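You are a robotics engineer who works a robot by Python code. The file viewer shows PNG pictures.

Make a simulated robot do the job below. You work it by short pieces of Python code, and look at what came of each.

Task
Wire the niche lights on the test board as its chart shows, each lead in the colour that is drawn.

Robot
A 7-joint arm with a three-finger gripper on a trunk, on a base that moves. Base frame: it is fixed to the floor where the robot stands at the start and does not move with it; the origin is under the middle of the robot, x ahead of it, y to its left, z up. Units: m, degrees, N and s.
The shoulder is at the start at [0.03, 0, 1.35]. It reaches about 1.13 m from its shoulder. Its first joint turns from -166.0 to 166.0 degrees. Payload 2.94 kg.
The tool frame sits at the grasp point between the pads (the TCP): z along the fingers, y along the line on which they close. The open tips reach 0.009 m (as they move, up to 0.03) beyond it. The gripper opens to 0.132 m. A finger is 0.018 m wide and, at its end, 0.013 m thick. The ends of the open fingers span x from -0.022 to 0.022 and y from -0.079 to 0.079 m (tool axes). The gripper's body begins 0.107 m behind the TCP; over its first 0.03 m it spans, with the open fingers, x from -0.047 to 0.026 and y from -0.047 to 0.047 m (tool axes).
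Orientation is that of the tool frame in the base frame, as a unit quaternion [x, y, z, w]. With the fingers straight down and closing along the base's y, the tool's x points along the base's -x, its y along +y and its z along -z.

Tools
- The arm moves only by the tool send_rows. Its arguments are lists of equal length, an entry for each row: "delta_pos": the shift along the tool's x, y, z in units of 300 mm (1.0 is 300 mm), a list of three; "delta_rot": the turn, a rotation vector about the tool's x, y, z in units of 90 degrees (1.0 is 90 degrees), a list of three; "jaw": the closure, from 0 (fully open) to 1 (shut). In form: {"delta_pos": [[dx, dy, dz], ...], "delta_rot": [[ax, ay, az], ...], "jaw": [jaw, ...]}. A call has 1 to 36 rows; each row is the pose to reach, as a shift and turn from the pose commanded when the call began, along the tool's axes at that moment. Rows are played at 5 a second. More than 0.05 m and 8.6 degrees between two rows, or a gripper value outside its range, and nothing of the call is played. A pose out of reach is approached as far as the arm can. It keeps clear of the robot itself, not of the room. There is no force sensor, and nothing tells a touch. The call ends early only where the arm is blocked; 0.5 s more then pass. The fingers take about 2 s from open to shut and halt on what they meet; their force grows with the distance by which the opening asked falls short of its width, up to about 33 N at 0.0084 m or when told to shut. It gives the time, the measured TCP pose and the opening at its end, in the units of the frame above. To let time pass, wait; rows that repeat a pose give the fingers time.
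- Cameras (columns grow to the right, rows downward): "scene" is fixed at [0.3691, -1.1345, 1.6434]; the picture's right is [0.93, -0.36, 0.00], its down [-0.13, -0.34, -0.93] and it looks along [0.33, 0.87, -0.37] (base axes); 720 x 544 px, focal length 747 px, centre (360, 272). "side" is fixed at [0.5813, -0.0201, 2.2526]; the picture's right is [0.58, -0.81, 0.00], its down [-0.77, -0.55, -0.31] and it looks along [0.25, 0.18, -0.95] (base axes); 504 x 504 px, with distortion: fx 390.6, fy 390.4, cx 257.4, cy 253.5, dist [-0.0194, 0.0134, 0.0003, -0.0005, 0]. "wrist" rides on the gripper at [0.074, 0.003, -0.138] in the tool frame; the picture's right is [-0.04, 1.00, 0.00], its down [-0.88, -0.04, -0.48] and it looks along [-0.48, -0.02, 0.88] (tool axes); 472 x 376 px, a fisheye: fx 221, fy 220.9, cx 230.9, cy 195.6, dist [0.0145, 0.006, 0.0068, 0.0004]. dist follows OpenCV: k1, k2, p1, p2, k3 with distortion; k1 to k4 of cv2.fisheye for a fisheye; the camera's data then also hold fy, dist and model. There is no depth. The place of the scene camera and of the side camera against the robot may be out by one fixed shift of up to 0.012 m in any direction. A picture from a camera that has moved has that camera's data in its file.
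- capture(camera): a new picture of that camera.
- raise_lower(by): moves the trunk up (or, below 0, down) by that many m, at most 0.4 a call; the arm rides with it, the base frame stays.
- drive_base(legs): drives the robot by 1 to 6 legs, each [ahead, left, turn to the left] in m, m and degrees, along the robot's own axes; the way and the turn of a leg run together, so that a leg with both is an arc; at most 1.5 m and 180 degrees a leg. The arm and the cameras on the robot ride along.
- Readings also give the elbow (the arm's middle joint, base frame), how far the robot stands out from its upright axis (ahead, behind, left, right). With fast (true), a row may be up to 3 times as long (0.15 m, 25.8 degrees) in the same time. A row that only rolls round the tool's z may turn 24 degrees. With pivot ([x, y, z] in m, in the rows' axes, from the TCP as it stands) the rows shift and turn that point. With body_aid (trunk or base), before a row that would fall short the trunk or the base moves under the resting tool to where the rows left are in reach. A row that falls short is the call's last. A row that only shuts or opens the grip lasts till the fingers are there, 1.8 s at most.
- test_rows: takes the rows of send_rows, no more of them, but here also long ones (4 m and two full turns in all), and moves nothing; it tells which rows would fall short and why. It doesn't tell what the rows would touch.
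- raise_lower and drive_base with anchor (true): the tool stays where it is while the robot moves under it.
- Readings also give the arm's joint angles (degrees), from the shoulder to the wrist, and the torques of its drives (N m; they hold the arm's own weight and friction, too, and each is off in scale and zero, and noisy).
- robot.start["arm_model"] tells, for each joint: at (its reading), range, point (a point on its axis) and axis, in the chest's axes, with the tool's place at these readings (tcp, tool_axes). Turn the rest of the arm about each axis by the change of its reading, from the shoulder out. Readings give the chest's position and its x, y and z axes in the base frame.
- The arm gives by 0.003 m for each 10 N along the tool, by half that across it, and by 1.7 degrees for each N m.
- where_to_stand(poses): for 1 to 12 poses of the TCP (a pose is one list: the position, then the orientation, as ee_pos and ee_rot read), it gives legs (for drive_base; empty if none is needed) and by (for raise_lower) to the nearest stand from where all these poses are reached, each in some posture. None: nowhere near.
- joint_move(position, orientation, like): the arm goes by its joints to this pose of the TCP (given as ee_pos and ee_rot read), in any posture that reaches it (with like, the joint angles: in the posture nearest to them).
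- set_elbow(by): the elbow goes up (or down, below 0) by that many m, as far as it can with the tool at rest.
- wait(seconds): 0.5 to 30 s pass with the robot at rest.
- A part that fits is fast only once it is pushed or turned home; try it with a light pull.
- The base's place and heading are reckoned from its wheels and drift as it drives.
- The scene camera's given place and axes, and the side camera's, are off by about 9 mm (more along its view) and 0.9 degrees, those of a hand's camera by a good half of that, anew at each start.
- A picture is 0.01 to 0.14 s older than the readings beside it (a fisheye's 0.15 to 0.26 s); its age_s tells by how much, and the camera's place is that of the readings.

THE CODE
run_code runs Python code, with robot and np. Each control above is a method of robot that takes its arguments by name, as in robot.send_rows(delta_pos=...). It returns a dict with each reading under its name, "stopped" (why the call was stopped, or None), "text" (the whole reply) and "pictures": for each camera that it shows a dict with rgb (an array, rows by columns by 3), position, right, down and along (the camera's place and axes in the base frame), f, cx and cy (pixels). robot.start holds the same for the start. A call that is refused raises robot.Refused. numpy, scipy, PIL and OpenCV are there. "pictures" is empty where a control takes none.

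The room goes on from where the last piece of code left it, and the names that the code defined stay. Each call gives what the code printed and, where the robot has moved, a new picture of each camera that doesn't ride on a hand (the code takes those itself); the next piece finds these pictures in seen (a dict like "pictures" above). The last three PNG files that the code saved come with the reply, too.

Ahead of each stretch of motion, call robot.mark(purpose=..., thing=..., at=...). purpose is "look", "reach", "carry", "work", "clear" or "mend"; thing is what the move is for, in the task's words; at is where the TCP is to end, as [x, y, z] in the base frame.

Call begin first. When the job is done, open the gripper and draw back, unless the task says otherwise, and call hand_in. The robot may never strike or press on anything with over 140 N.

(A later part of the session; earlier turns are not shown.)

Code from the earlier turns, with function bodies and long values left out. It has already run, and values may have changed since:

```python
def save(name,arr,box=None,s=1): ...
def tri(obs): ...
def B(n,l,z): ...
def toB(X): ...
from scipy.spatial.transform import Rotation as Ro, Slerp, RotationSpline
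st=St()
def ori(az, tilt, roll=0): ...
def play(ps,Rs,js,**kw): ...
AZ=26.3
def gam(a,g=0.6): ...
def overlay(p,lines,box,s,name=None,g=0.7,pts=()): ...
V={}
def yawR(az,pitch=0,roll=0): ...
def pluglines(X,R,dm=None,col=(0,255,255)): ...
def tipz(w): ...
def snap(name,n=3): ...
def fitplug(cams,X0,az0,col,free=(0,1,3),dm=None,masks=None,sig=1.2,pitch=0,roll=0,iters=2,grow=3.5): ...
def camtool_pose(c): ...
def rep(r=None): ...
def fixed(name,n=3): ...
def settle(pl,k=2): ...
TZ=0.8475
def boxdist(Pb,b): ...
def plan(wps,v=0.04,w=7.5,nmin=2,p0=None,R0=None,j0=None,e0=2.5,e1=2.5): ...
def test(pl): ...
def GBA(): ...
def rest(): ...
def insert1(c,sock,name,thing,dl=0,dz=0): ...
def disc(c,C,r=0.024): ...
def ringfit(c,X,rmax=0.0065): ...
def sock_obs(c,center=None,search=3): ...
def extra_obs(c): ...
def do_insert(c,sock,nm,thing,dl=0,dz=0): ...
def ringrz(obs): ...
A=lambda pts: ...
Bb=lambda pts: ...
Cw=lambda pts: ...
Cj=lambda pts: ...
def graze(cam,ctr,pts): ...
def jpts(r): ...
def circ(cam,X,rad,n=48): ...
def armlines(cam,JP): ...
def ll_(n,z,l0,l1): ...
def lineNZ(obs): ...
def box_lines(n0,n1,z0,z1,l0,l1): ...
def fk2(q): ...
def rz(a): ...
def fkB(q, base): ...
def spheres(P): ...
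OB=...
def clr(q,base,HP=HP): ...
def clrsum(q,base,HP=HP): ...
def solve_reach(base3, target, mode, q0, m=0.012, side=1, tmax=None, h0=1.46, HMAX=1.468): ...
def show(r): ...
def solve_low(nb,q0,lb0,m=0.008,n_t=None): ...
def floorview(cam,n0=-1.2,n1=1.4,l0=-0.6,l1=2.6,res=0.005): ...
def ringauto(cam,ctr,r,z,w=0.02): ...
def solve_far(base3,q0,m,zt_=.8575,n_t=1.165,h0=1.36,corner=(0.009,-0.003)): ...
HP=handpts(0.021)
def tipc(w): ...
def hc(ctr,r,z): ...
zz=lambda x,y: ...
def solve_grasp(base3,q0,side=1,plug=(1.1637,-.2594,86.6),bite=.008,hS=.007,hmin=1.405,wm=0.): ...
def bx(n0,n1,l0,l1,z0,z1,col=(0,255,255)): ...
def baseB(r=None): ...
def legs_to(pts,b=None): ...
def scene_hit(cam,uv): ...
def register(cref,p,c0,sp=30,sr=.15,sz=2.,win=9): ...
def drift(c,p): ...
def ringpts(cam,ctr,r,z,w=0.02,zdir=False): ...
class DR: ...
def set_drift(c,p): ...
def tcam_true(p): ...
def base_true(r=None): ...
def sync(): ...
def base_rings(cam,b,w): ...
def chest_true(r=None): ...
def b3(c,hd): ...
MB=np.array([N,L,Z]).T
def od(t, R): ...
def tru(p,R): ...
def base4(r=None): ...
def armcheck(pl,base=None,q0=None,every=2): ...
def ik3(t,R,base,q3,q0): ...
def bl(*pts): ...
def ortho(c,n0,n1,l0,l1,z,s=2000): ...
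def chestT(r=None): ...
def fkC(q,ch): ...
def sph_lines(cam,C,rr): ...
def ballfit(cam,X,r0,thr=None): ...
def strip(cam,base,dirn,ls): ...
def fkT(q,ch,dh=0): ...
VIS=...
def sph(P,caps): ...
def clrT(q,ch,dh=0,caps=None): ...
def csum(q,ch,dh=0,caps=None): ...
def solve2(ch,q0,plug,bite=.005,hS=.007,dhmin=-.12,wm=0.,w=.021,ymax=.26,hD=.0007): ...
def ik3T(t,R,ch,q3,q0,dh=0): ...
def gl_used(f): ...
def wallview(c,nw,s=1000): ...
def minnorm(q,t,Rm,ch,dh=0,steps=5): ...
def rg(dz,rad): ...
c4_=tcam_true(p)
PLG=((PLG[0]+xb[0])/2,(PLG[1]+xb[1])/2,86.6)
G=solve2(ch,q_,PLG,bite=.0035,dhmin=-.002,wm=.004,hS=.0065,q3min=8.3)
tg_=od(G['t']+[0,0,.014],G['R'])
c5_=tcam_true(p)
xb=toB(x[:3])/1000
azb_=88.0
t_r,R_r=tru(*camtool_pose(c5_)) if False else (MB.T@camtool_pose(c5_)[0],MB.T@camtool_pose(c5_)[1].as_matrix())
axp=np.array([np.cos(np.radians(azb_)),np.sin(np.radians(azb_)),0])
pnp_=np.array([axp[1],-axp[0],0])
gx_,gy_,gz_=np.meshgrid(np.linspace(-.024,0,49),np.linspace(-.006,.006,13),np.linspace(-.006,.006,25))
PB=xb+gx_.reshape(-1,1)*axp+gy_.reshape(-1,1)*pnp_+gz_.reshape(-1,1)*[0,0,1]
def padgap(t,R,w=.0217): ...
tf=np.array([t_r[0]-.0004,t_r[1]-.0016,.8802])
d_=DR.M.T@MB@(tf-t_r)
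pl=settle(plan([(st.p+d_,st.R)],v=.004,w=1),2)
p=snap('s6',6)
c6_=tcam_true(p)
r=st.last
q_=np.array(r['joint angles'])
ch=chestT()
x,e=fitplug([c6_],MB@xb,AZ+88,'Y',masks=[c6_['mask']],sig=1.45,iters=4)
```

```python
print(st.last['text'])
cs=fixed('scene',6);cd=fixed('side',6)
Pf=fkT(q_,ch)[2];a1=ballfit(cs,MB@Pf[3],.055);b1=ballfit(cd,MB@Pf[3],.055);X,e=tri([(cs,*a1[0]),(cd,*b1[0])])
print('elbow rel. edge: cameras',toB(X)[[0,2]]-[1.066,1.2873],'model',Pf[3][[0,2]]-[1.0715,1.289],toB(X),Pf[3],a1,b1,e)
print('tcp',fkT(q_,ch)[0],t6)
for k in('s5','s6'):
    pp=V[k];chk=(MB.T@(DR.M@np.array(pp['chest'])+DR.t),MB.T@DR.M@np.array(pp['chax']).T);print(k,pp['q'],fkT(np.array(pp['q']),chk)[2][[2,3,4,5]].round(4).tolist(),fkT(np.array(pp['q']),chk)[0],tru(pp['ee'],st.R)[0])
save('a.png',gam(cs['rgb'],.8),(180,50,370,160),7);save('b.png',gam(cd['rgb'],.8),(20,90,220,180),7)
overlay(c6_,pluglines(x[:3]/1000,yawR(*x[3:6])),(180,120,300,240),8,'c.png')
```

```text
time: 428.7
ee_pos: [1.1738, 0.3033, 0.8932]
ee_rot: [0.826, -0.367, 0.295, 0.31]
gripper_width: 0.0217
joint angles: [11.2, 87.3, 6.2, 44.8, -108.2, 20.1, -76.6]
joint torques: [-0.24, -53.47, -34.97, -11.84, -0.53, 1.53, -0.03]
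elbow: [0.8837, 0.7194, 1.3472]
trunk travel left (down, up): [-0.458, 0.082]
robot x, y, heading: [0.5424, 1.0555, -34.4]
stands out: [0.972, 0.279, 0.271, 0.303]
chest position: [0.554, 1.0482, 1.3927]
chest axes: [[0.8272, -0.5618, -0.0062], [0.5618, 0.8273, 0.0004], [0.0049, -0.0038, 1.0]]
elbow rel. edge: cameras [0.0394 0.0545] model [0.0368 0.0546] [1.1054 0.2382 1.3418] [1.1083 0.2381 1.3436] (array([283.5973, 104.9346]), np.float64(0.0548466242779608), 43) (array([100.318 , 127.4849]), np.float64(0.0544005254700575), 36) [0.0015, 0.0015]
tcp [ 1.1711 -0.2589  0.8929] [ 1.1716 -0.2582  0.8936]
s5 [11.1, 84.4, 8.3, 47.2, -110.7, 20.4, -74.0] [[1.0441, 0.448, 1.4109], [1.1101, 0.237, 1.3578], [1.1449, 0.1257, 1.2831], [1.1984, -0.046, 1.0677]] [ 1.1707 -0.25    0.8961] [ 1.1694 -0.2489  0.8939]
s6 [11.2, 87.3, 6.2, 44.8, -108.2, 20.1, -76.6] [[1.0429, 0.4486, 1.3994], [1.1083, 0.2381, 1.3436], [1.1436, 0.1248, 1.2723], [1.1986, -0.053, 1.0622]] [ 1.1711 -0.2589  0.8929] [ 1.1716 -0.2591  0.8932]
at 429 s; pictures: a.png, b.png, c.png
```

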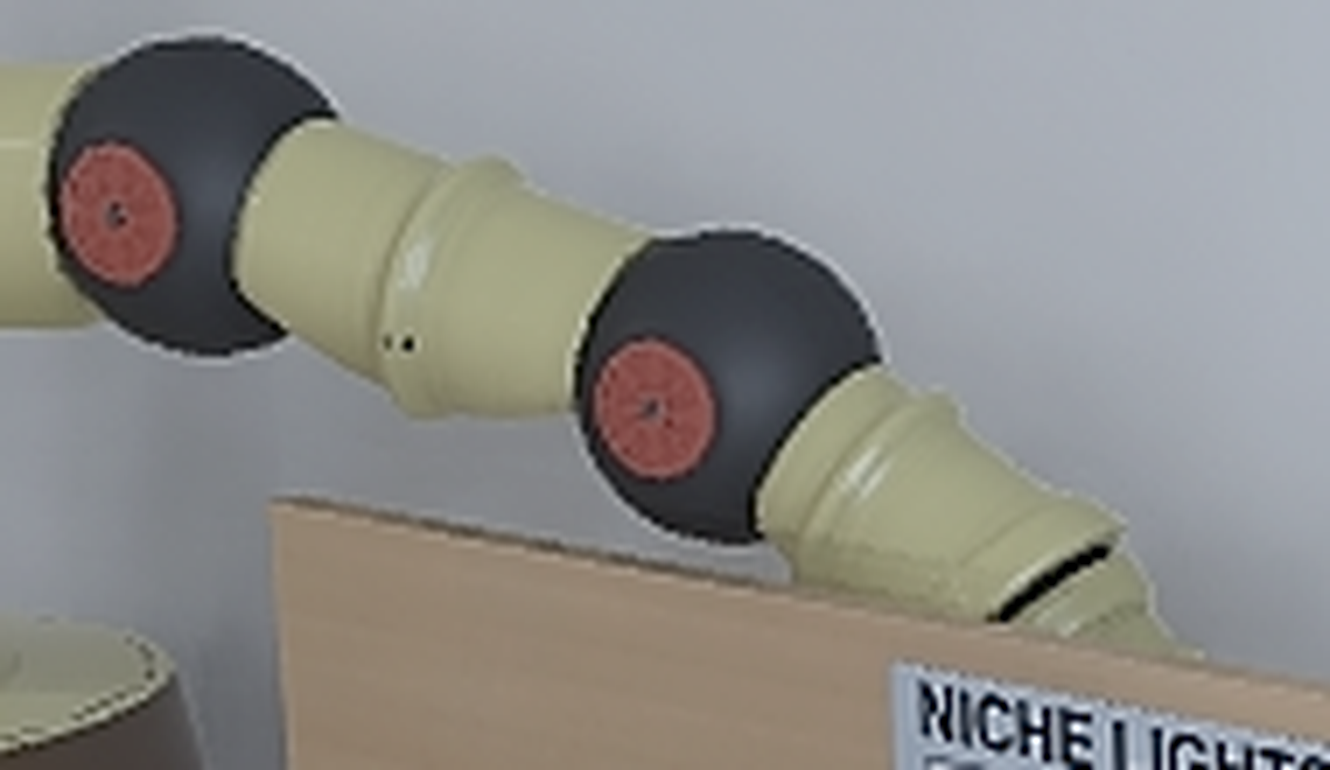

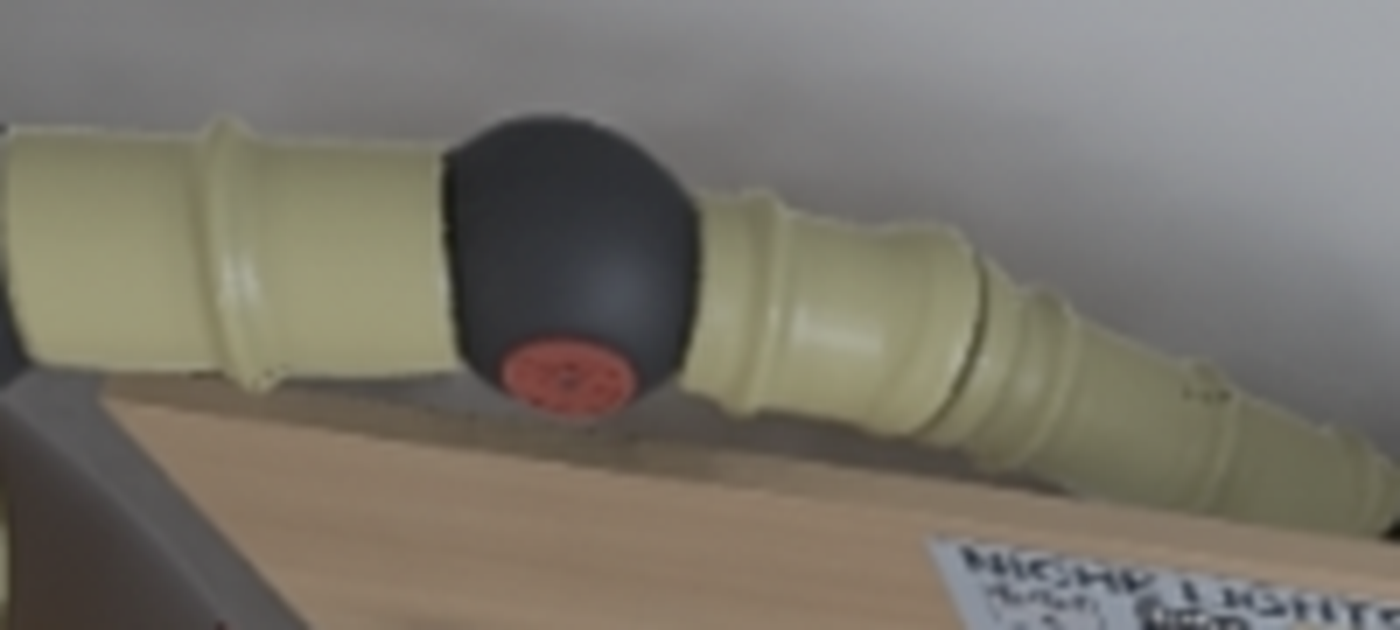

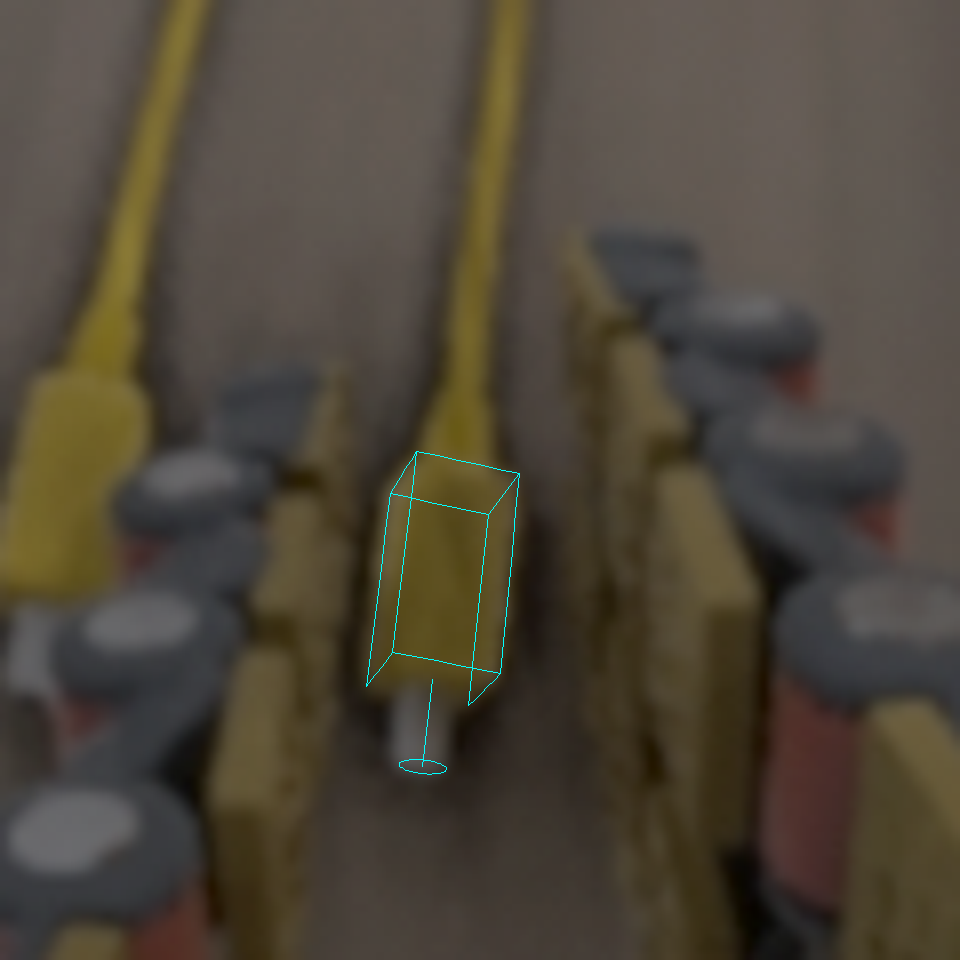

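```python
chF=(MB.T@(DR.M@np.array(V['s5']['chest'])+DR.t),MB.T@DR.M@np.array(V['s5']['chax']).T)   # chest when the arm is free
FKO=np.array([0.,-.003,-.0048])
def margins(q,ch,dh=0):
    t,R,P=fkT(q,ch,dh);C,_=sph(P,[(3,4,0,0,13),(4,5,0,0,20)]);fa=boxdist(C,OB['board']).min()
    a6=np.cross(P[5]-P[4],P[6]-P[5]);a6/=np.linalg.norm(a6);wr_=P[5][0]+.04*abs(a6[0])+.04*np.sqrt(1-a6[0]**2)
    H=t+HP@R.T
    return np.array([P[3][2]-1.289-.0546,fa,1.2495-wr_,1.2495-H[:,0].max()])
print('at the touch',np.round(margins(q_,ch)*1000,1),'before',np.round(margins(np.array(V['s5']['q']),chF)*1000,1))
def pose_for(R,bite,hD=.0005):
    zt=tipz(.012);M=R@[-.009,0,zt];t=xb-bite*axp-M;t[2]=TZ+hD-(np.vstack([tipc(.0217),tipc(.012)])@R.T)[:,2].min();return t
R_c=tru(st.p,st.R)[1];R_5=R_r
for yaw in (0,3,6):
  for dt in (-4,0,4):
    Rr=rz(yaw)@R_5;h=np.cross(Rr[:,2],[0,0,1.]);h/=np.linalg.norm(h);Rr=Ro.from_rotvec(h*dt,degrees=True).as_matrix()@Rr
    t=pose_for(Rr,.0035);qq=minnorm(q_,t,Rr,chF);S_=(t+Rr@[-.009,-.006,tipz(.012)])[2]-TZ
    print(yaw,dt,'tilt',round(np.degrees(np.arccos(-Rr[2,2])),1),np.round(qq,1),'elbow,forearm axis,wrist-wall,hand-wall',np.round(margins(qq,chF)*1000,1),'S',round(S_*1000,1),padgap(t,Rr))
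```

```text
at the touch [-0.6 56.5 -3.5  8.7] before [13.6 63.4 -3.9  9. ]
0 -4 tilt 46.0 [ 11.6  90.1  -0.2  47.7 -93.6  17.6 -91.3] elbow,forearm axis,wrist-wall,hand-wall [ 2.  56.9  4.  10.5] S 6.1 (np.float64(4.4), np.float64(3.2), np.float64(0.5), np.float64(3.5))
0 0 tilt 50.0 [  11.1   87.2    7.1   45.2 -109.    20.2  -75.7] elbow,forearm axis,wrist-wall,hand-wall [-3.1 56.1 -3.5  9.1] S 6.4 (np.float64(4.5), np.float64(3.5), np.float64(0.5), np.float64(3.5))
0 4 tilt 54.0 [  10.7   85.6   12.5   42.8 -119.5   23.8  -65.3] elbow,forearm axis,wrist-wall,hand-wall [-11.5  53.9  -6.8   7.8] S 6.7 (np.float64(4.5), np.float64(3.7), np.float64(0.5), np.float64(3.5))
3 -4 tilt 46.0 [  12.3   88.5    1.9   48.  -100.1   15.2  -87.3] elbow,forearm axis,wrist-wall,hand-wall [ 6.3 52.4 12.2 17.1] S 6.1 (np.float64(4.5), np.float64(3.0), np.float64(0.5), np.float64(3.5))
3 0 tilt 50.0 [  11.9   85.2   10.3   44.6 -116.2   18.2  -71.2] elbow,forearm axis,wrist-wall,hand-wall [-0.1 50.5  6.9 16.2] S 6.4 (np.float64(4.4), np.float64(3.3), np.float64(0.5), np.float64(3.5))
3 4 tilt 54.0 [  11.6   83.6   15.9   41.9 -126.6   22.   -60.8] elbow,forearm axis,wrist-wall,hand-wall [-9.  47.6  5.5 15.4] S 6.7 (np.float64(4.4), np.float64(3.6), np.float64(0.5), np.float64(3.5))
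6 -4 tilt 46.0 [  13.1   86.8    4.7   47.6 -107.4   12.9  -82.7] elbow,forearm axis,wrist-wall,hand-wall [ 9.1 46.7 20.8 23.3] S 6.1 (np.float64(4.4), np.float64(2.8), np.float64(0.5), np.float64(3.5))
6 0 tilt 50.0 [  12.8   83.2   14.    43.1 -123.9   16.2  -66.3] elbow,forearm axis,wrist-wall,hand-wall [ 1.2 43.6 18.1 22.9] S 6.4 (np.float64(4.3), np.float64(3.2), np.float64(0.5), np.float64(3.5))
6 4 tilt 54.0 [  12.5   81.7   19.5   40.3 -134.1   20.3  -56.1] elbow,forearm axis,wrist-wall,hand-wall [-8.1 40.3 18.6 22.4] S 6.7 (np.float64(4.3), np.float64(3.4), np.float64(0.5), np.float64(3.5))
at 429 s; pictures: none, as the robot has not moved
```

```python
def mkR(yaw,dt,roll=0):
    Rr=rz(yaw)@R_5;h=np.cross(Rr[:,2],[0,0,1.]);h/=np.linalg.norm(h);return Ro.from_rotvec(h*dt,degrees=True).as_matrix()@Rr@rz(roll)
for yaw in (1.5,2.5,3.5):
  for dt in (-4,-6,-8,-10):
    Rr=mkR(yaw,dt);t=pose_for(Rr,.0035);qq=minnorm(q_,t,Rr,chF);S_=(t+Rr@[-.009,-.006,tipz(.012)])[2]-TZ
    print(yaw,dt,'tilt',round(np.degrees(np.arccos(-Rr[2,2])),1),np.round(qq,1),np.round(margins(qq,chF)*1000,1),'S',round(S_*1000,1),np.array(padgap(t,Rr)),'y',np.round(Rr[:,1],2),round(Rr[:,1]@axp,2),'| q3=10:',np.round(margins(ik3T(t,Rr,chF,10,qq)[0],chF)*1000,1)[:2])
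```

```text
1.5 -4 tilt 46.0 [ 12.   89.3   0.8  48.  -96.8  16.4 -89.4] [ 4.3 54.7  8.  13.8] S 6.1 [4.5 3.2 0.5 3.5] y [-0.95 -0.16  0.28] -0.2 | q3=10: [-2.  51.2]
1.5 -6 tilt 44.0 [  12.2   91.4   -3.5   49.1  -86.    15.6 -100.1] [ 5.1 54.4 14.5 14.4] S 6.0 [4.5 3.  0.5 3.5] y [-0.95 -0.17  0.27] -0.21 | q3=10: [-3.3 49.7]
1.5 -8 tilt 42.0 [  12.4   93.3   -7.1   49.4  -73.7   15.4 -112.6] [ 4.1 53.3 17.6 15. ] S 5.8 [4.5 2.8 0.5 3.5] y [-0.95 -0.18  0.26] -0.22 | q3=10: [-5.9 47.7]
1.5 -10 tilt 40.0 [  12.6   94.9   -9.5   48.6  -60.9   16.1 -125.4] [ 1.3 51.3 11.4 15.6] S 5.7 [4.6 2.8 0.5 3.5] y [-0.95 -0.19  0.25] -0.23 | q3=10: [-9.9 45. ]
2.5 -4 tilt 46.0 [ 12.2  88.8   1.6  48.  -99.   15.6 -88. ] [ 5.7 53.2 10.8 16. ] S 6.1 [4.5 3.  0.5 3.5] y [-0.94 -0.18  0.28] -0.21 | q3=10: [-0.2 50. ]
2.5 -6 tilt 44.0 [ 12.4  91.   -3.1  49.4 -87.9  14.7 -99.2] [ 6.7 53.1 17.  16.5] S 6.0 [4.4 2.8 0.5 3.5] y [-0.94 -0.19  0.27] -0.22 | q3=10: [-1.5 48.7]
2.5 -8 tilt 42.0 [  12.6   93.1   -7.1   49.9  -74.8   14.5 -112.3] [ 5.8 52.1 21.6 17. ] S 5.8 [4.5 2.6 0.5 3.5] y [-0.94 -0.2   0.26] -0.23 | q3=10: [-4.  46.9]
2.5 -10 tilt 40.0 [  12.9   94.7   -9.6   49.2  -61.3   15.2 -126. ] [ 3.  50.4 14.7 17.5] S 5.7 [4.4 2.7 0.5 3.5] y [-0.95 -0.21  0.25] -0.24 | q3=10: [-7.9 44.2]
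3.5 -4 tilt 46.0 [  12.5   88.2    2.4   48.  -101.3   14.8  -86.6] [ 6.9 51.5 13.6 18.2] S 6.1 [4.5 2.9 0.5 3.5] y [-0.94 -0.2   0.28] -0.23 | q3=10: [ 1.5 48.6]
3.5 -6 tilt 44.0 [ 12.7  90.6  -2.7  49.6 -89.8  13.9 -98.1] [ 8.2 51.6 19.4 18.6] S 6.0 [4.4 2.8 0.5 3.5] y [-0.94 -0.21  0.27] -0.24 | q3=10: [ 0.3 47.4]
3.5 -8 tilt 42.0 [  12.9   92.9   -7.1   50.4  -76.    13.6 -112. ] [ 7.4 50.8 25.6 19. ] S 5.8 [4.5 2.6 0.5 3.5] y [-0.94 -0.22  0.26] -0.25 | q3=10: [-2.2 45.7]
3.5 -10 tilt 40.0 [  13.1   94.6   -9.8   49.7  -61.5   14.3 -126.6] [ 4.7 49.2 17.9 19.4] S 5.7 [4.4 2.6 0.5 3.5] y [-0.94 -0.23  0.25] -0.26 | q3=10: [-6.  43.5]
at 429 s; pictures: none, as the robot has not moved
```

```python
RG_=mkR(2.5,-5.5);tG_=pose_for(RG_,.0035)
tg_=od(tG_+[0,0,.013],RG_);pl=settle(plan([tg_],v=.005,w=1.3),2);print(len(pl[0]))
qq=q_.copy()
for a_,b_ in zip(*pl[:2]):
    qq=minnorm(qq,*tru(a_,b_),chF,steps=1);print(np.round(margins(qq,chF)*1000,1),end='')
robot.mark(purpose='mend',thing='third yellow lead',at=[round(float(x),3) for x in tg_[0]])
play(*pl);rep();rest();p=snap('s7',6);c7_=tcam_true(p)
r=st.last;q_=np.array(r['joint angles']);ch=chestT();print(r['text']);print(np.round(margins(q_,ch)*1000,1),'fk off',np.round((tru(r['ee_pos'],st.R)[0]-fkC(q_,ch)[0])*1000,1))
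x,e=fitplug([c7_],MB@xb,AZ+88,'Y',masks=[c7_['mask']],sig=1.45,iters=4);print('near',toB(x[:3]),x[3]-AZ,e)
def padl(c,w):
    p_,R_=camtool_pose(c);zt=tipz(w);return [(p_+R_.apply([[a,y,zt-.02],[a,y,zt],[b,y,zt],[b,y,zt-.02]]),(255,0,0)) for a,b,y in((-.009,.009,-w/2),(-.022,-.004,w/2),(.004,.022,w/2))]
overlay(c7_,pluglines(x[:3]/1000,yawR(*x[3:6]))+padl(c7_,.0217),(180,120,300,240),8,'b.png')
```

```text
10
[ 2.7 59.4 -5.1  7. ][ 5.  59.6 -3.3  8. ][ 8.6 59.7 -0.1  9.8][12.  59.7  3.4 11.5][15.3 59.7  7.1 13.2][18.3 59.4 11.2 15. ][19.9 59.3 13.9 16. ][20.5 59.2 14.8 16.3][20.5 59.2 14.8 16.3][20.5 59.2 14.8 16.3]t 431.5 pos [ 1.1821 -0.2407  0.8916] err(n,l,z) mm [-1.7  1.2 -2.6] rot [ 0.22 -0.14 -0.03] w 0.0217 q [12.5, 88.1, -0.4, 50.5, -93.0, 14.8, -93.9] tq [0.27, -58.79, -37.16, -11.71, -0.44, 0.9, -0.04]
time: 432.0
ee_pos: [1.1666, 0.3079, 0.8919]
ee_rot: [0.855, -0.357, 0.265, 0.268]
gripper_width: 0.0217
joint angles: [12.5, 88.1, -0.5, 50.5, -92.9, 14.8, -93.9]
joint torques: [0.64, -58.29, -37.11, -11.15, -0.51, 0.78, 0.0]
elbow: [0.8803, 0.7105, 1.3684]
trunk travel left (down, up): [-0.458, 0.082]
robot x, y, heading: [0.5425, 1.0553, -34.4]
stands out: [0.962, 0.279, 0.271, 0.302]
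chest position: [0.5555, 1.047, 1.3932]
chest axes: [[0.8272, -0.5618, -0.0074], [0.5618, 0.8273, 0.0007], [0.0057, -0.0047, 1.0]]
[19.1 57.  16.5 18.7] fk off [ 0.8 -3.3 -3.7]
near [1163.8577 -262.3396  853.5   ] 88.37137258469119 2.51
at 432 s; pictures: scene, side, b.png
```

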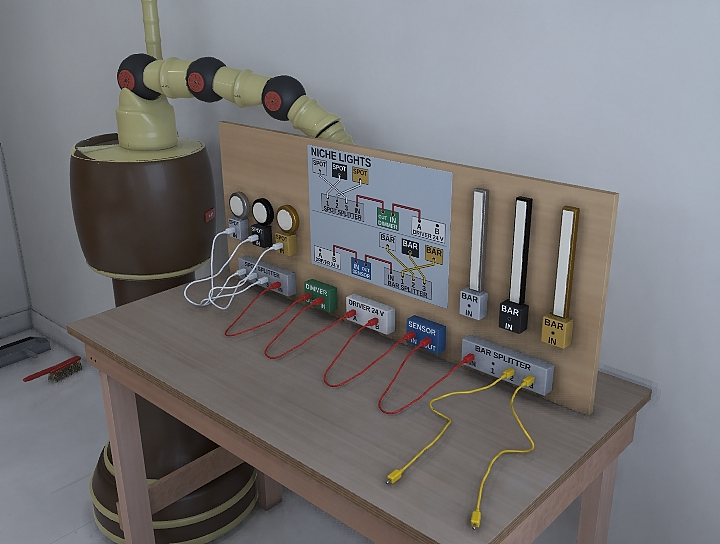

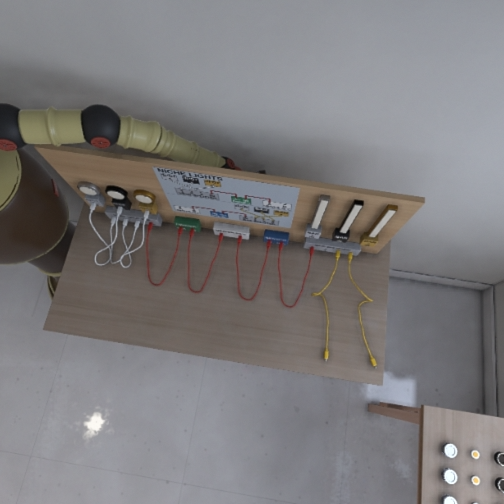

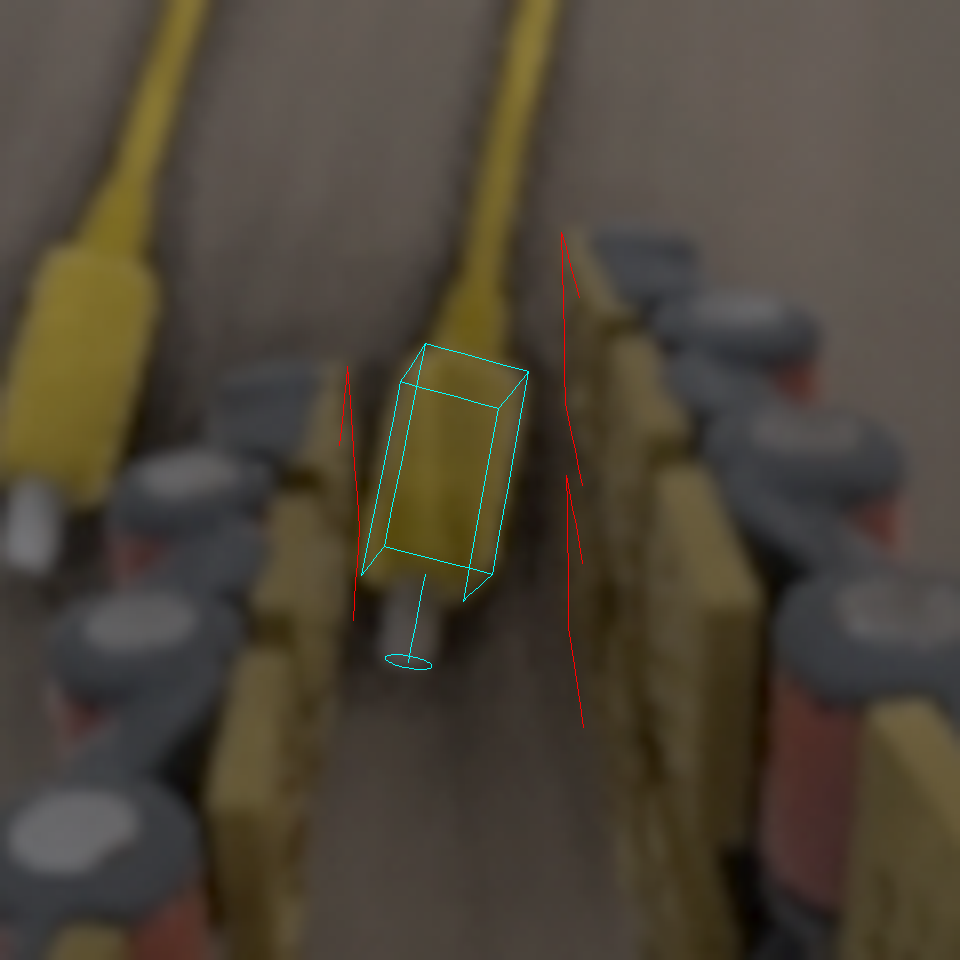

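```python
xb=toB(x[:3])/1000;PB=xb+gx_.reshape(-1,1)*axp+gy_.reshape(-1,1)*pnp_+gz_.reshape(-1,1)*[0,0,1]
t7,R7=MB.T@camtool_pose(c7_)[0],MB.T@camtool_pose(c7_)[1].as_matrix()
tf=pose_for(R7,.004,hD=.0005)+[-.0006,0,0];print(t7,tf,np.array(padgap(tf,R7)))
qq=minnorm(q_,fkT(q_,ch)[0]+tf-t7,fkT(q_,ch)[1],ch);mg=margins(qq,ch);print(np.round(qq,1),np.round(mg*1000,1));assert mg[0]>.004
d_=DR.M.T@MB@(tf-t7)
robot.mark(purpose='reach',thing='third yellow lead',at=[round(float(x),3) for x in st.p+d_])
pl=settle(plan([(st.p+d_,st.R)],v=.004,w=1),2);print(len(pl[0]))
play(*pl);rep();rest();p=snap('s8',6);c8_=tcam_true(p)
r=st.last;q_=np.array(r['joint angles']);ch=chestT();print(np.round(margins(q_,ch)*1000,1),r['joint torques'],r['chest axes'])
x,e=fitplug([c8_],MB@xb,AZ+88,'Y',masks=[c8_['mask']],sig=1.45,iters=4);print('near',toB(x[:3]),x[3]-AZ,e)
overlay(c8_,pluglines(x[:3]/1000,yawR(*x[3:6]))+padl(c8_,.0217),(180,120,300,240),8,'b.png')
t8,R8=MB.T@camtool_pose(c8_)[0],MB.T@camtool_pose(c8_)[1].as_matrix();print(t8,np.array(padgap(t8,R8)))
```

```text
[ 1.1676 -0.2513  0.8908] [ 1.1678 -0.2529  0.8812] [3.9 3.4 0.5 4. ]
[ 12.5  90.1  -1.5  49.  -91.3  14.8 -95.6] [ 7.2 52.  17.1 18.5]
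6
t 433.2 pos [ 1.1832 -0.2415  0.882 ] err(n,l,z) mm [-0.9  1.9 -2.6] rot [ 0.03 -0.14 -0.07] w 0.0217 q [12.5, 90.2, -1.5, 48.8, -90.9, 14.7, -96.0] tq [0.43, -57.24, -36.23, -11.6, -0.5, 0.65, 0.01]
[ 6.7 52.  16.9 18. ] [0.31, -57.16, -35.85, -11.2, -0.45, 0.67, -0.04] [[0.8272, -0.5618, -0.0072], [0.5618, 0.8273, 0.0006], [0.0056, -0.0046, 1.0]]
near [1163.6556 -262.4923  853.5   ] 88.29213977572907 2.91
[ 1.1678 -0.2528  0.8818] [3.8 3.8 1.1 4. ]
at 434 s; pictures: scene, side, b.png
```

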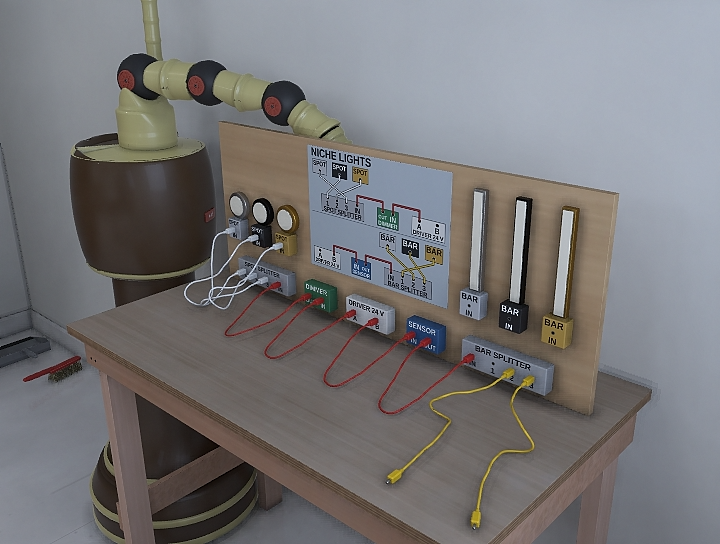

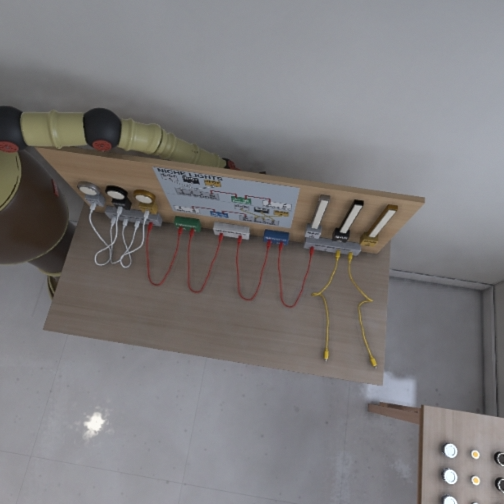

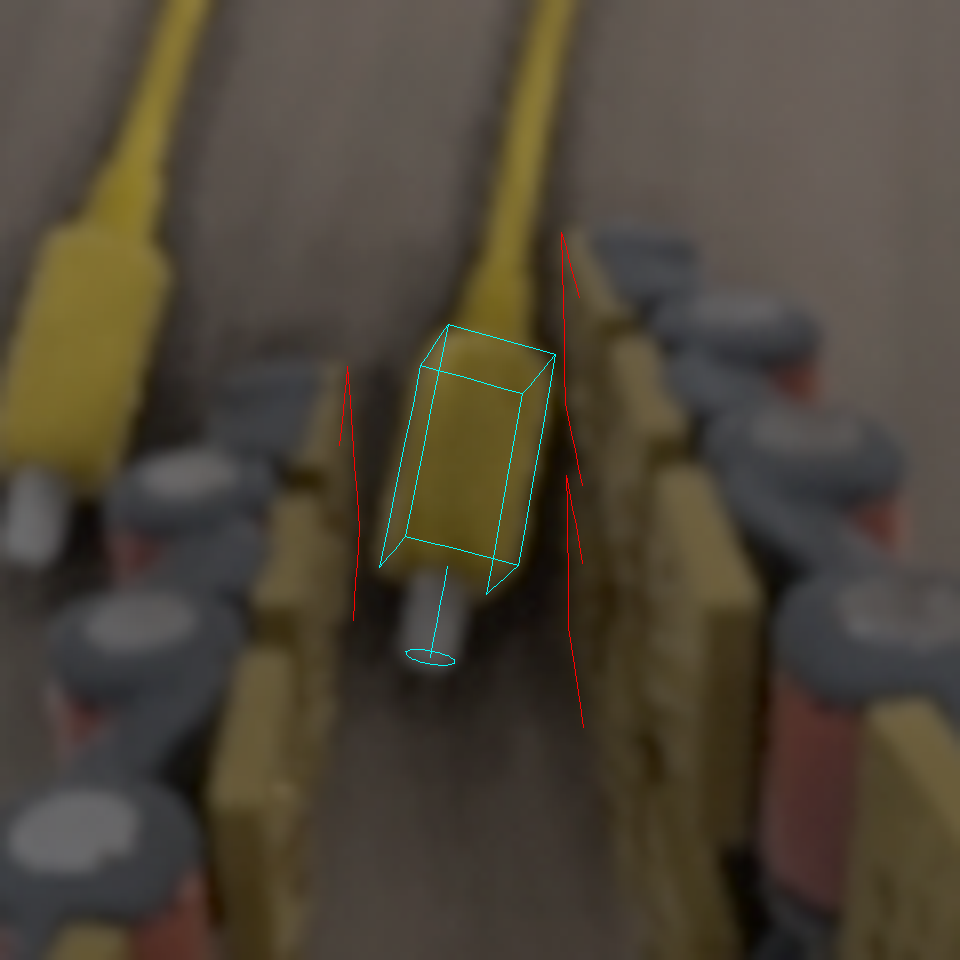

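```python
play([st.p],[st.R],[1.0]);rep();rest();p=snap('s9',6);c9_=tcam_true(p);print(st.last['gripper_width'])
overlay(c9_,pluglines(x[:3]/1000,yawR(*x[3:6]))+padl(c9_,.012),(180,120,300,240),8,'b.png');save('a.png',gam(p['rgb'],.55),(180,120,300,240),8)
```

```text
t 434.7 pos [ 1.1829 -0.2435  0.8823] err(n,l,z) mm [-1.2 -0.1 -2.3] rot [ 0.27 -0.12 -0.2 ] w 0.0131 q [12.5, 90.4, -1.9, 48.9, -89.9, 14.7, -97.0] tq [-0.06, -57.33, -36.7, -11.14, -0.5, 0.64, -0.01]
0.0131
at 435 s; pictures: scene, side, b.png, a.png
```

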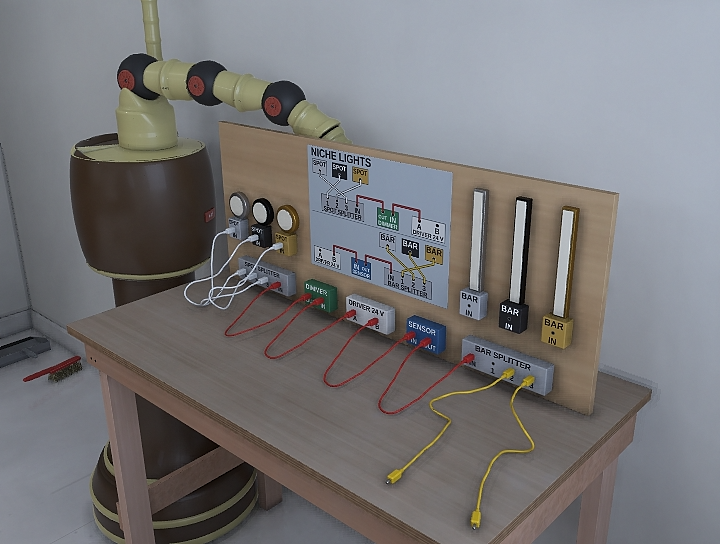

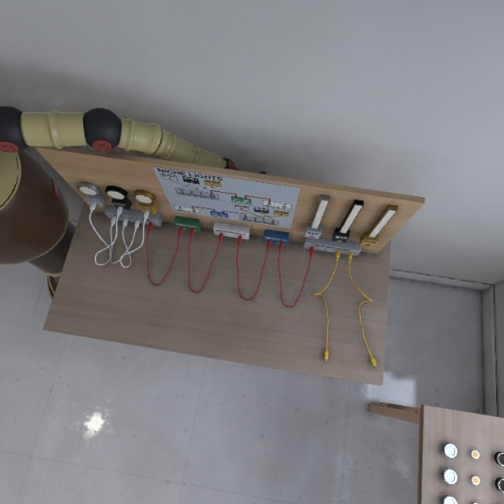

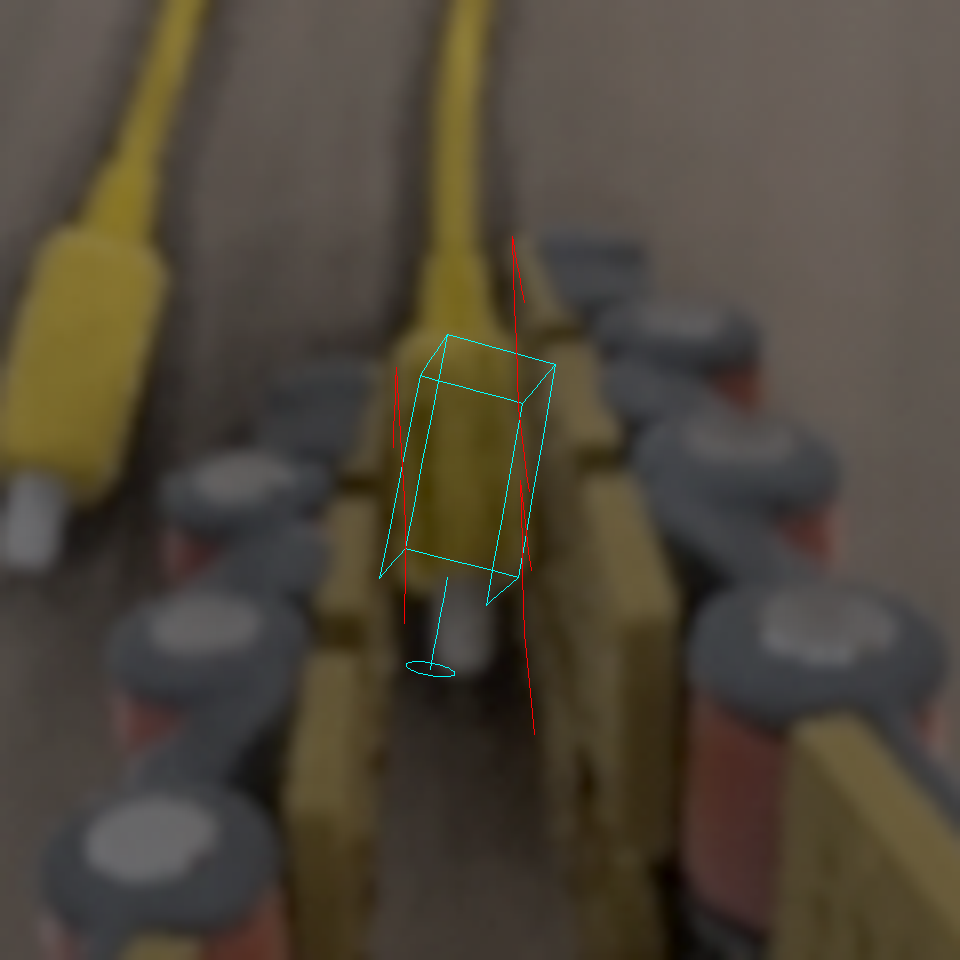

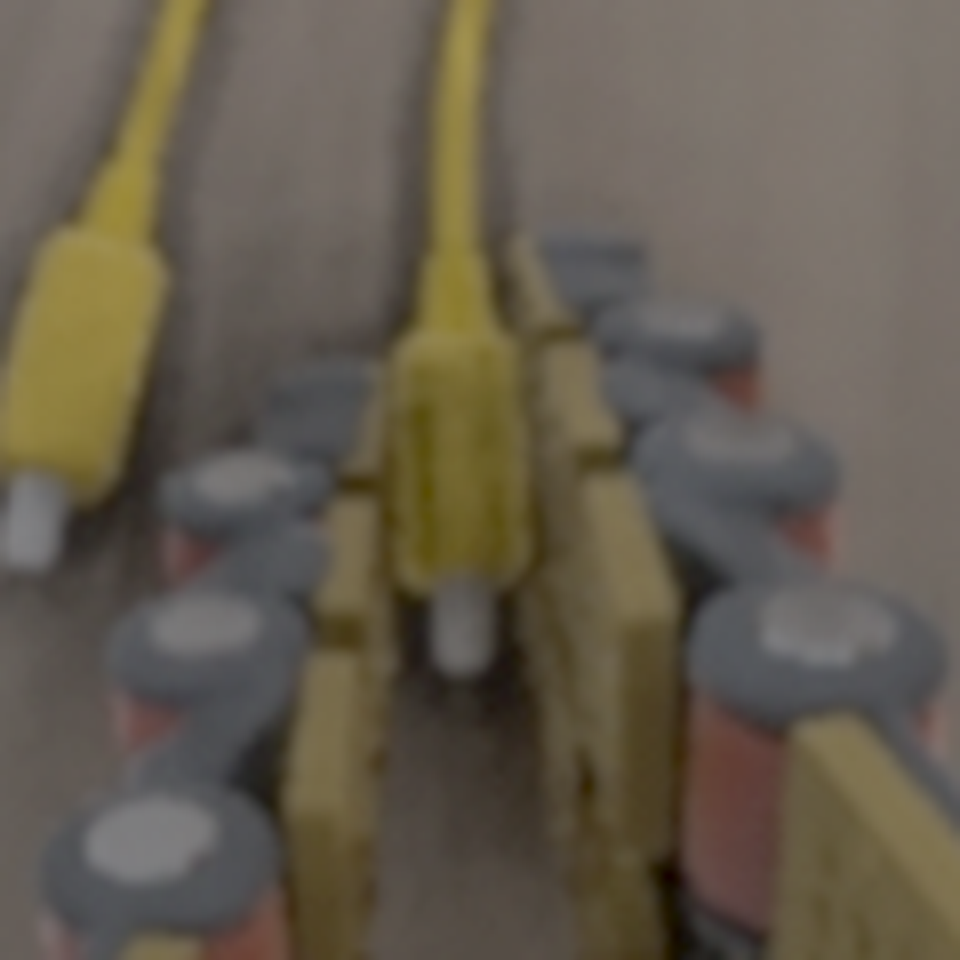

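```python
def simT(pl,ch,q,dh=0,every=2,show_=True):
    out=[]
    for i,(a_,b_) in enumerate(zip(*pl[:2])):
        t,Rm=tru(a_,b_);q=minnorm(q,t,Rm,ch,dh,steps=2);out.append(q);t1,R1,P=fkT(q,ch,dh)
        if show_ and(i%every==0 or i==len(pl[0])-1): print(i,np.round(t,3),np.round(q),'top',round(P[:,2].max()+.06,2),np.round(margins(q,ch,dh)*1000),csum(q,ch,dh))
    return np.array(out)
def oriB(az,tilt): return MB.T@ori(AZ+az,tilt).as_matrix()
r=st.last;q_=np.array(r['joint angles']);ch=chestT();t_c,R_c=tru(st.p,st.R);print(t_c,np.round(R_c,2),np.round(oriB(82,-45),2))
UPH=.072
Ra=oriB(82,-40);Rb_=oriB(70,-32)
W=[((1.160,-.225,1.07),R_c),((1.152,-.16,1.32),Slerp([0,1],Ro.from_matrix([R_c,Ra]))(.6).as_matrix()),((1.148,-.05,1.58),Ra),((1.14,.06,1.83),Rb_)]
pl=settle(plan([od(*w) for w in W],v=.03,w=5,p0=st.p+[0,0,UPH]),2)
Q=simT(pl,ch,q_,UPH)
```

```text
[ 1.1691 -0.2542  0.8846] [[ 0.32 -0.94 -0.07]
 [-0.69 -0.19 -0.7 ]
 [ 0.65  0.27 -0.71]] [[-0.1  -0.99 -0.1 ]
 [-0.7   0.14 -0.7 ]
 [ 0.71 -0.   -0.71]]
0 [ 1.168 -0.253  0.963] [ 12.  89.  -1.  50. -92.  15. -95.] top 1.53 [89. 79. 15. 17.] {'board': (33.7, 51.0), 'wall': (20.4, 16.7)}
2 [ 1.164 -0.24   1.011] [  12.   78.    4.   58. -100.   15.  -87.] top 1.57 [150.  88.  16.  21.] {'board': (44.0, 46.5), 'wall': (24.8, 21.1)}
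4 [ 1.16  -0.224  1.072] [  12.   68.    7.   66. -103.   15.  -83.] top 1.62 [215.  98.  19.  25.] {'board': (54.4, 42.4), 'wall': (28.9, 25.2)}
6 [ 1.157 -0.209  1.133] [ 12.  61.   6.  73. -97.  15. -85.] top 1.68 [274. 111.  22.  28.] {'board': (59.0, 41.2), 'wall': (30.0, 27.7)}
8 [ 1.155 -0.195  1.195] [ 12.  55.   3.  80. -87.  15. -92.] top 1.73 [327. 145.  28.  30.] {'board': (69.7, 40.6), 'wall': (30.8, 30.0)}
10 [ 1.154 -0.179  1.256] [  12.   50.   -1.   86.  -75.   16. -101.] top 1.78 [374. 194.  32.  32.] {'board': (108.1, 44.1), 'wall': (31.4, 32.2)}
12 [ 1.152 -0.161  1.316] [  11.   45.   -4.   90.  -61.   18. -111.] top 1.82 [415. 248.  25.  34.] {'board': (158.3, 48.3), 'wall': (31.9, 34.4)}
14 [ 1.151 -0.14   1.375] [  11.   40.   -6.   94.  -51.   21. -119.] top 1.86 [451. 304.  22.  36.] {'wall': (32.6, 36.2)}
16 [ 1.15  -0.116  1.433] [  10.   35.   -8.   97.  -43.   25. -125.] top 1.89 [483. 360.  20.  37.] {'wall': (33.0, 36.7)}
18 [ 1.149 -0.09   1.49 ] [  10.   30.  -10.   98.  -36.   29. -130.] top 1.91 [508. 417.  20.  37.] {'wall': (33.4, 37.0)}
20 [ 1.149 -0.064  1.548] [   9.   25.  -12.   99.  -31.   35. -133.] top 1.93 [527. 474.  21.  37.] {'wall': (34.0, 36.8)}
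22 [ 1.147 -0.039  1.605] [   8.   22.  -14.   97.  -27.   43. -135.] top 1.95 [540. 534.  19.  35.] {'wall': (32.3, 35.3)}
24 [ 1.146 -0.014  1.663] [   7.   21.  -16.   93.  -25.   52. -137.] top 1.97 [546. 597.  15.  32.] {'wall': (27.6, 32.2)}
26 [1.144 0.011 1.721] [   6.   20.  -19.   88.  -23.   63. -137.] top 2.0 [549. 613.  12.  30.] {'wall': (23.6, 29.5)}
28 [1.142 0.037 1.778] [   5.   21.  -21.   80.  -22.   74. -138.] top 2.06 [549. 613.   9.  27.] {'wall': (20.3, 27.2)}
30 [1.14  0.057 1.824] [   4.   23.  -23.   72.  -22.   83. -138.] top 2.11 [547. 610.   7.  25.] {'wall': (18.2, 25.1)}
32 [1.14 0.06 1.83] [   4.   23.  -23.   71.  -22.   84. -138.] top 2.12 [546. 609.   7.  25.] {'wall': (18.0, 24.9)}
33 [1.14 0.06 1.83] [   4.   23.  -23.   71.  -22.   84. -138.] top 2.12 [546. 609.   7.  25.] {'wall': (18.0, 24.9)}
at 435 s; pictures: none, as the robot has not moved
```

```python
Ra=oriB(88,-42);Rb_=oriB(90,-38)
W=[((1.160,-.225,1.07),R_c),((1.150,-.16,1.32),Slerp([0,1],Ro.from_matrix([R_c,Ra]))(.6).as_matrix()),((1.145,-.05,1.58),Ra),((1.14,.06,1.84),Rb_)]
robot.mark(purpose='carry',thing='third yellow lead',at=[round(float(x),3) for x in od(*W[-1])[0]])
r=robot.raise_lower(by=UPH);st.last=r;sync();rep()
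q_=np.array(r['joint angles']);ch=chestT()
pl=settle(plan([od(*w) for w in W],v=.03,w=5),2);Q=simT(pl,ch,q_,0,3);ok=test(pl)
p=snap('s10',2);save('c.png',gam(p['rgb'],.6),None,2)
```

```text
t 436.7 pos [ 1.1823 -0.2419  0.9507] err(n,l,z) mm [0. 0. 0.] rot [0. 0. 0.] w 0.0131 q [12.5, 89.9, -0.6, 48.3, -90.4, 14.7, -96.6] tq [0.34, -59.67, -37.67, -11.79, -0.37, 0.77, -0.04]
0 [ 1.167 -0.251  0.957] [ 13.  88.   0.  49. -92.  15. -95.] top 1.53 [85. 76. 17. 19.] {'board': (30.6, 49.1), 'wall': (22.7, 18.7)}
3 [ 1.162 -0.233  1.038] [  12.   73.    8.   60. -102.   15.  -85.] top 1.59 [179.  92.  17.  24.] {'board': (47.9, 44.1), 'wall': (27.3, 23.5)}
6 [ 1.157 -0.21   1.131] [  12.   60.    9.   72. -100.   15.  -84.] top 1.67 [271. 108.  24.  30.] {'board': (56.6, 39.6), 'wall': (33.2, 29.5)}
9 [ 1.153 -0.187  1.224] [ 12.  51.   4.  83. -87.  14. -93.] top 1.76 [352. 161.  37.  36.] {'board': (80.2, 36.0), 'wall': (39.4, 36.1)}
12 [ 1.15  -0.161  1.316] [  12.   44.   -3.   92.  -66.   15. -110.] top 1.82 [419. 241.  40.  42.] {'board': (151.9, 45.7), 'wall': (45.0, 42.3)}
15 [ 1.148 -0.128  1.405] [  12.   36.   -7.   97.  -47.   18. -126.] top 1.88 [473. 325.  37.  47.] {'wall': (48.8, 46.5)}
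18 [ 1.147 -0.089  1.493] [  11.   28.  -10.  101.  -34.   24. -136.] top 1.92 [513. 411.  38.  50.] {}
21 [ 1.145 -0.05   1.581] [  10.   21.  -13.  102.  -26.   32. -143.] top 1.94 [540. 498.  42.  53.] {}
24 [ 1.143 -0.012  1.669] [  10.   17.  -16.   98.  -19.   44. -150.] top 1.98 [553. 589.  48.  56.] {}
27 [1.142 0.025 1.758] [   9.   15.  -20.   91.  -15.   56. -155.] top 2.03 [559. 631.  53.  59.] {}
30 [1.14  0.058 1.834] [   8.   16.  -23.   82.  -13.   69. -159.] top 2.11 [559. 633.  57.  62.] {}
33 [1.14 0.06 1.84] [   8.   16.  -23.   81.  -13.   70. -159.] top 2.11 [559. 632.  58.  62.] {}
34 every row is in reach
at 437 s; pictures: scene, side, c.png
```

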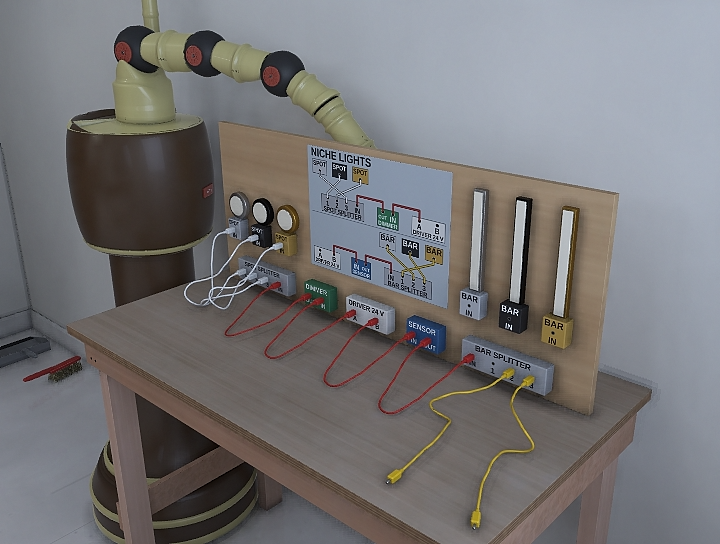

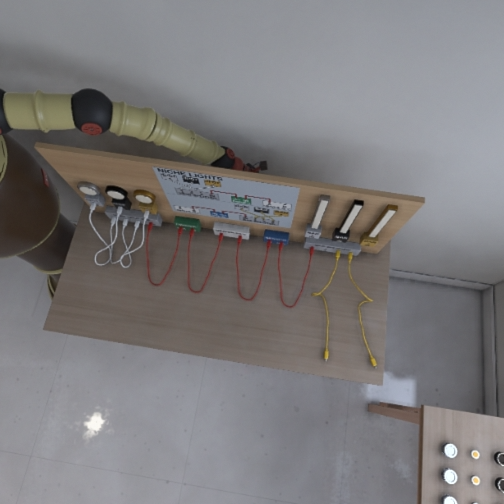

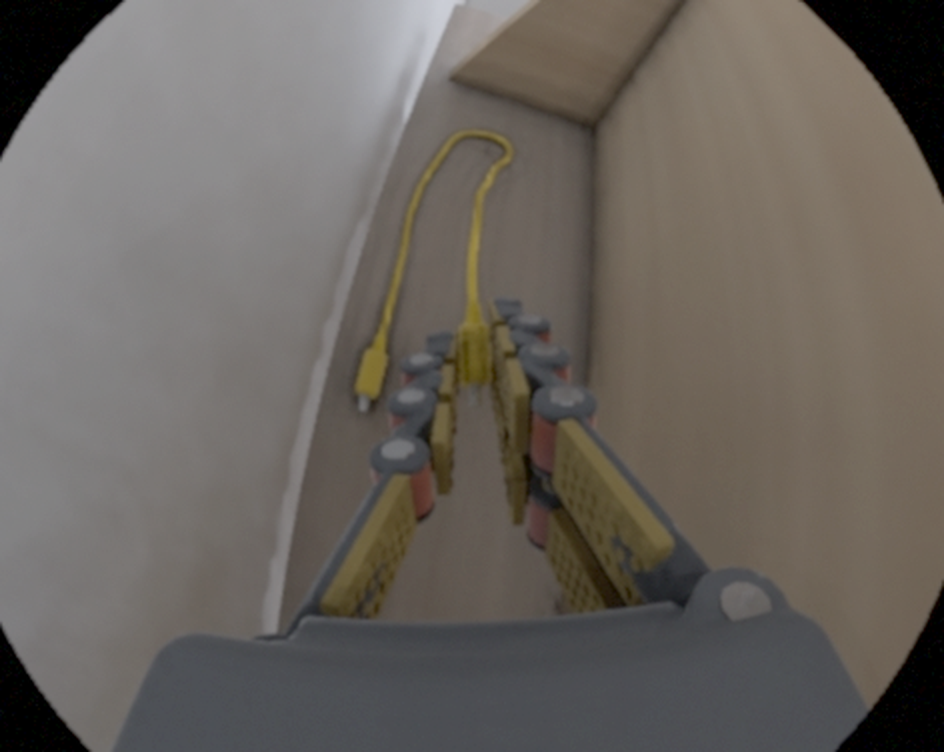

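```python
play(*pl);rep();rest();p=snap('s11',2);save('c.png',gam(p['rgb'],.6),None,2);print(st.last['text'])
```

```text
t 444.6 pos [1.1511 0.0736 1.8411] err(n,l,z) mm [1.7 3.3 1.1] rot [-0.2   0.16  0.14] w 0.0131 q [7.8, 13.1, -17.9, 80.0, -13.5, 68.7, -158.8] tq [0.75, -27.58, -23.35, -13.79, -0.65, -1.68, -0.02]
time: 445.1
ee_pos: [0.9989, 0.5765, 1.8413]
ee_rot: [0.808, -0.489, 0.28, 0.171]
gripper_width: 0.0131
joint angles: [7.8, 13.1, -17.9, 80.1, -13.5, 68.6, -158.7]
joint torques: [0.4, -26.26, -23.04, -14.28, -0.57, -1.61, 0.0]
elbow: [0.6268, 0.9859, 1.9091]
trunk travel left (down, up): [-0.53, 0.01]
robot x, y, heading: [0.5425, 1.0553, -34.4]
stands out: [0.672, 0.279, 0.273, 0.27]
chest position: [0.553, 1.0505, 1.4641]
chest axes: [[0.8273, -0.5618, -0.0037], [0.5618, 0.8273, -0.0004], [0.0033, -0.0017, 1.0]]
at 445 s; pictures: scene, side, c.png
```

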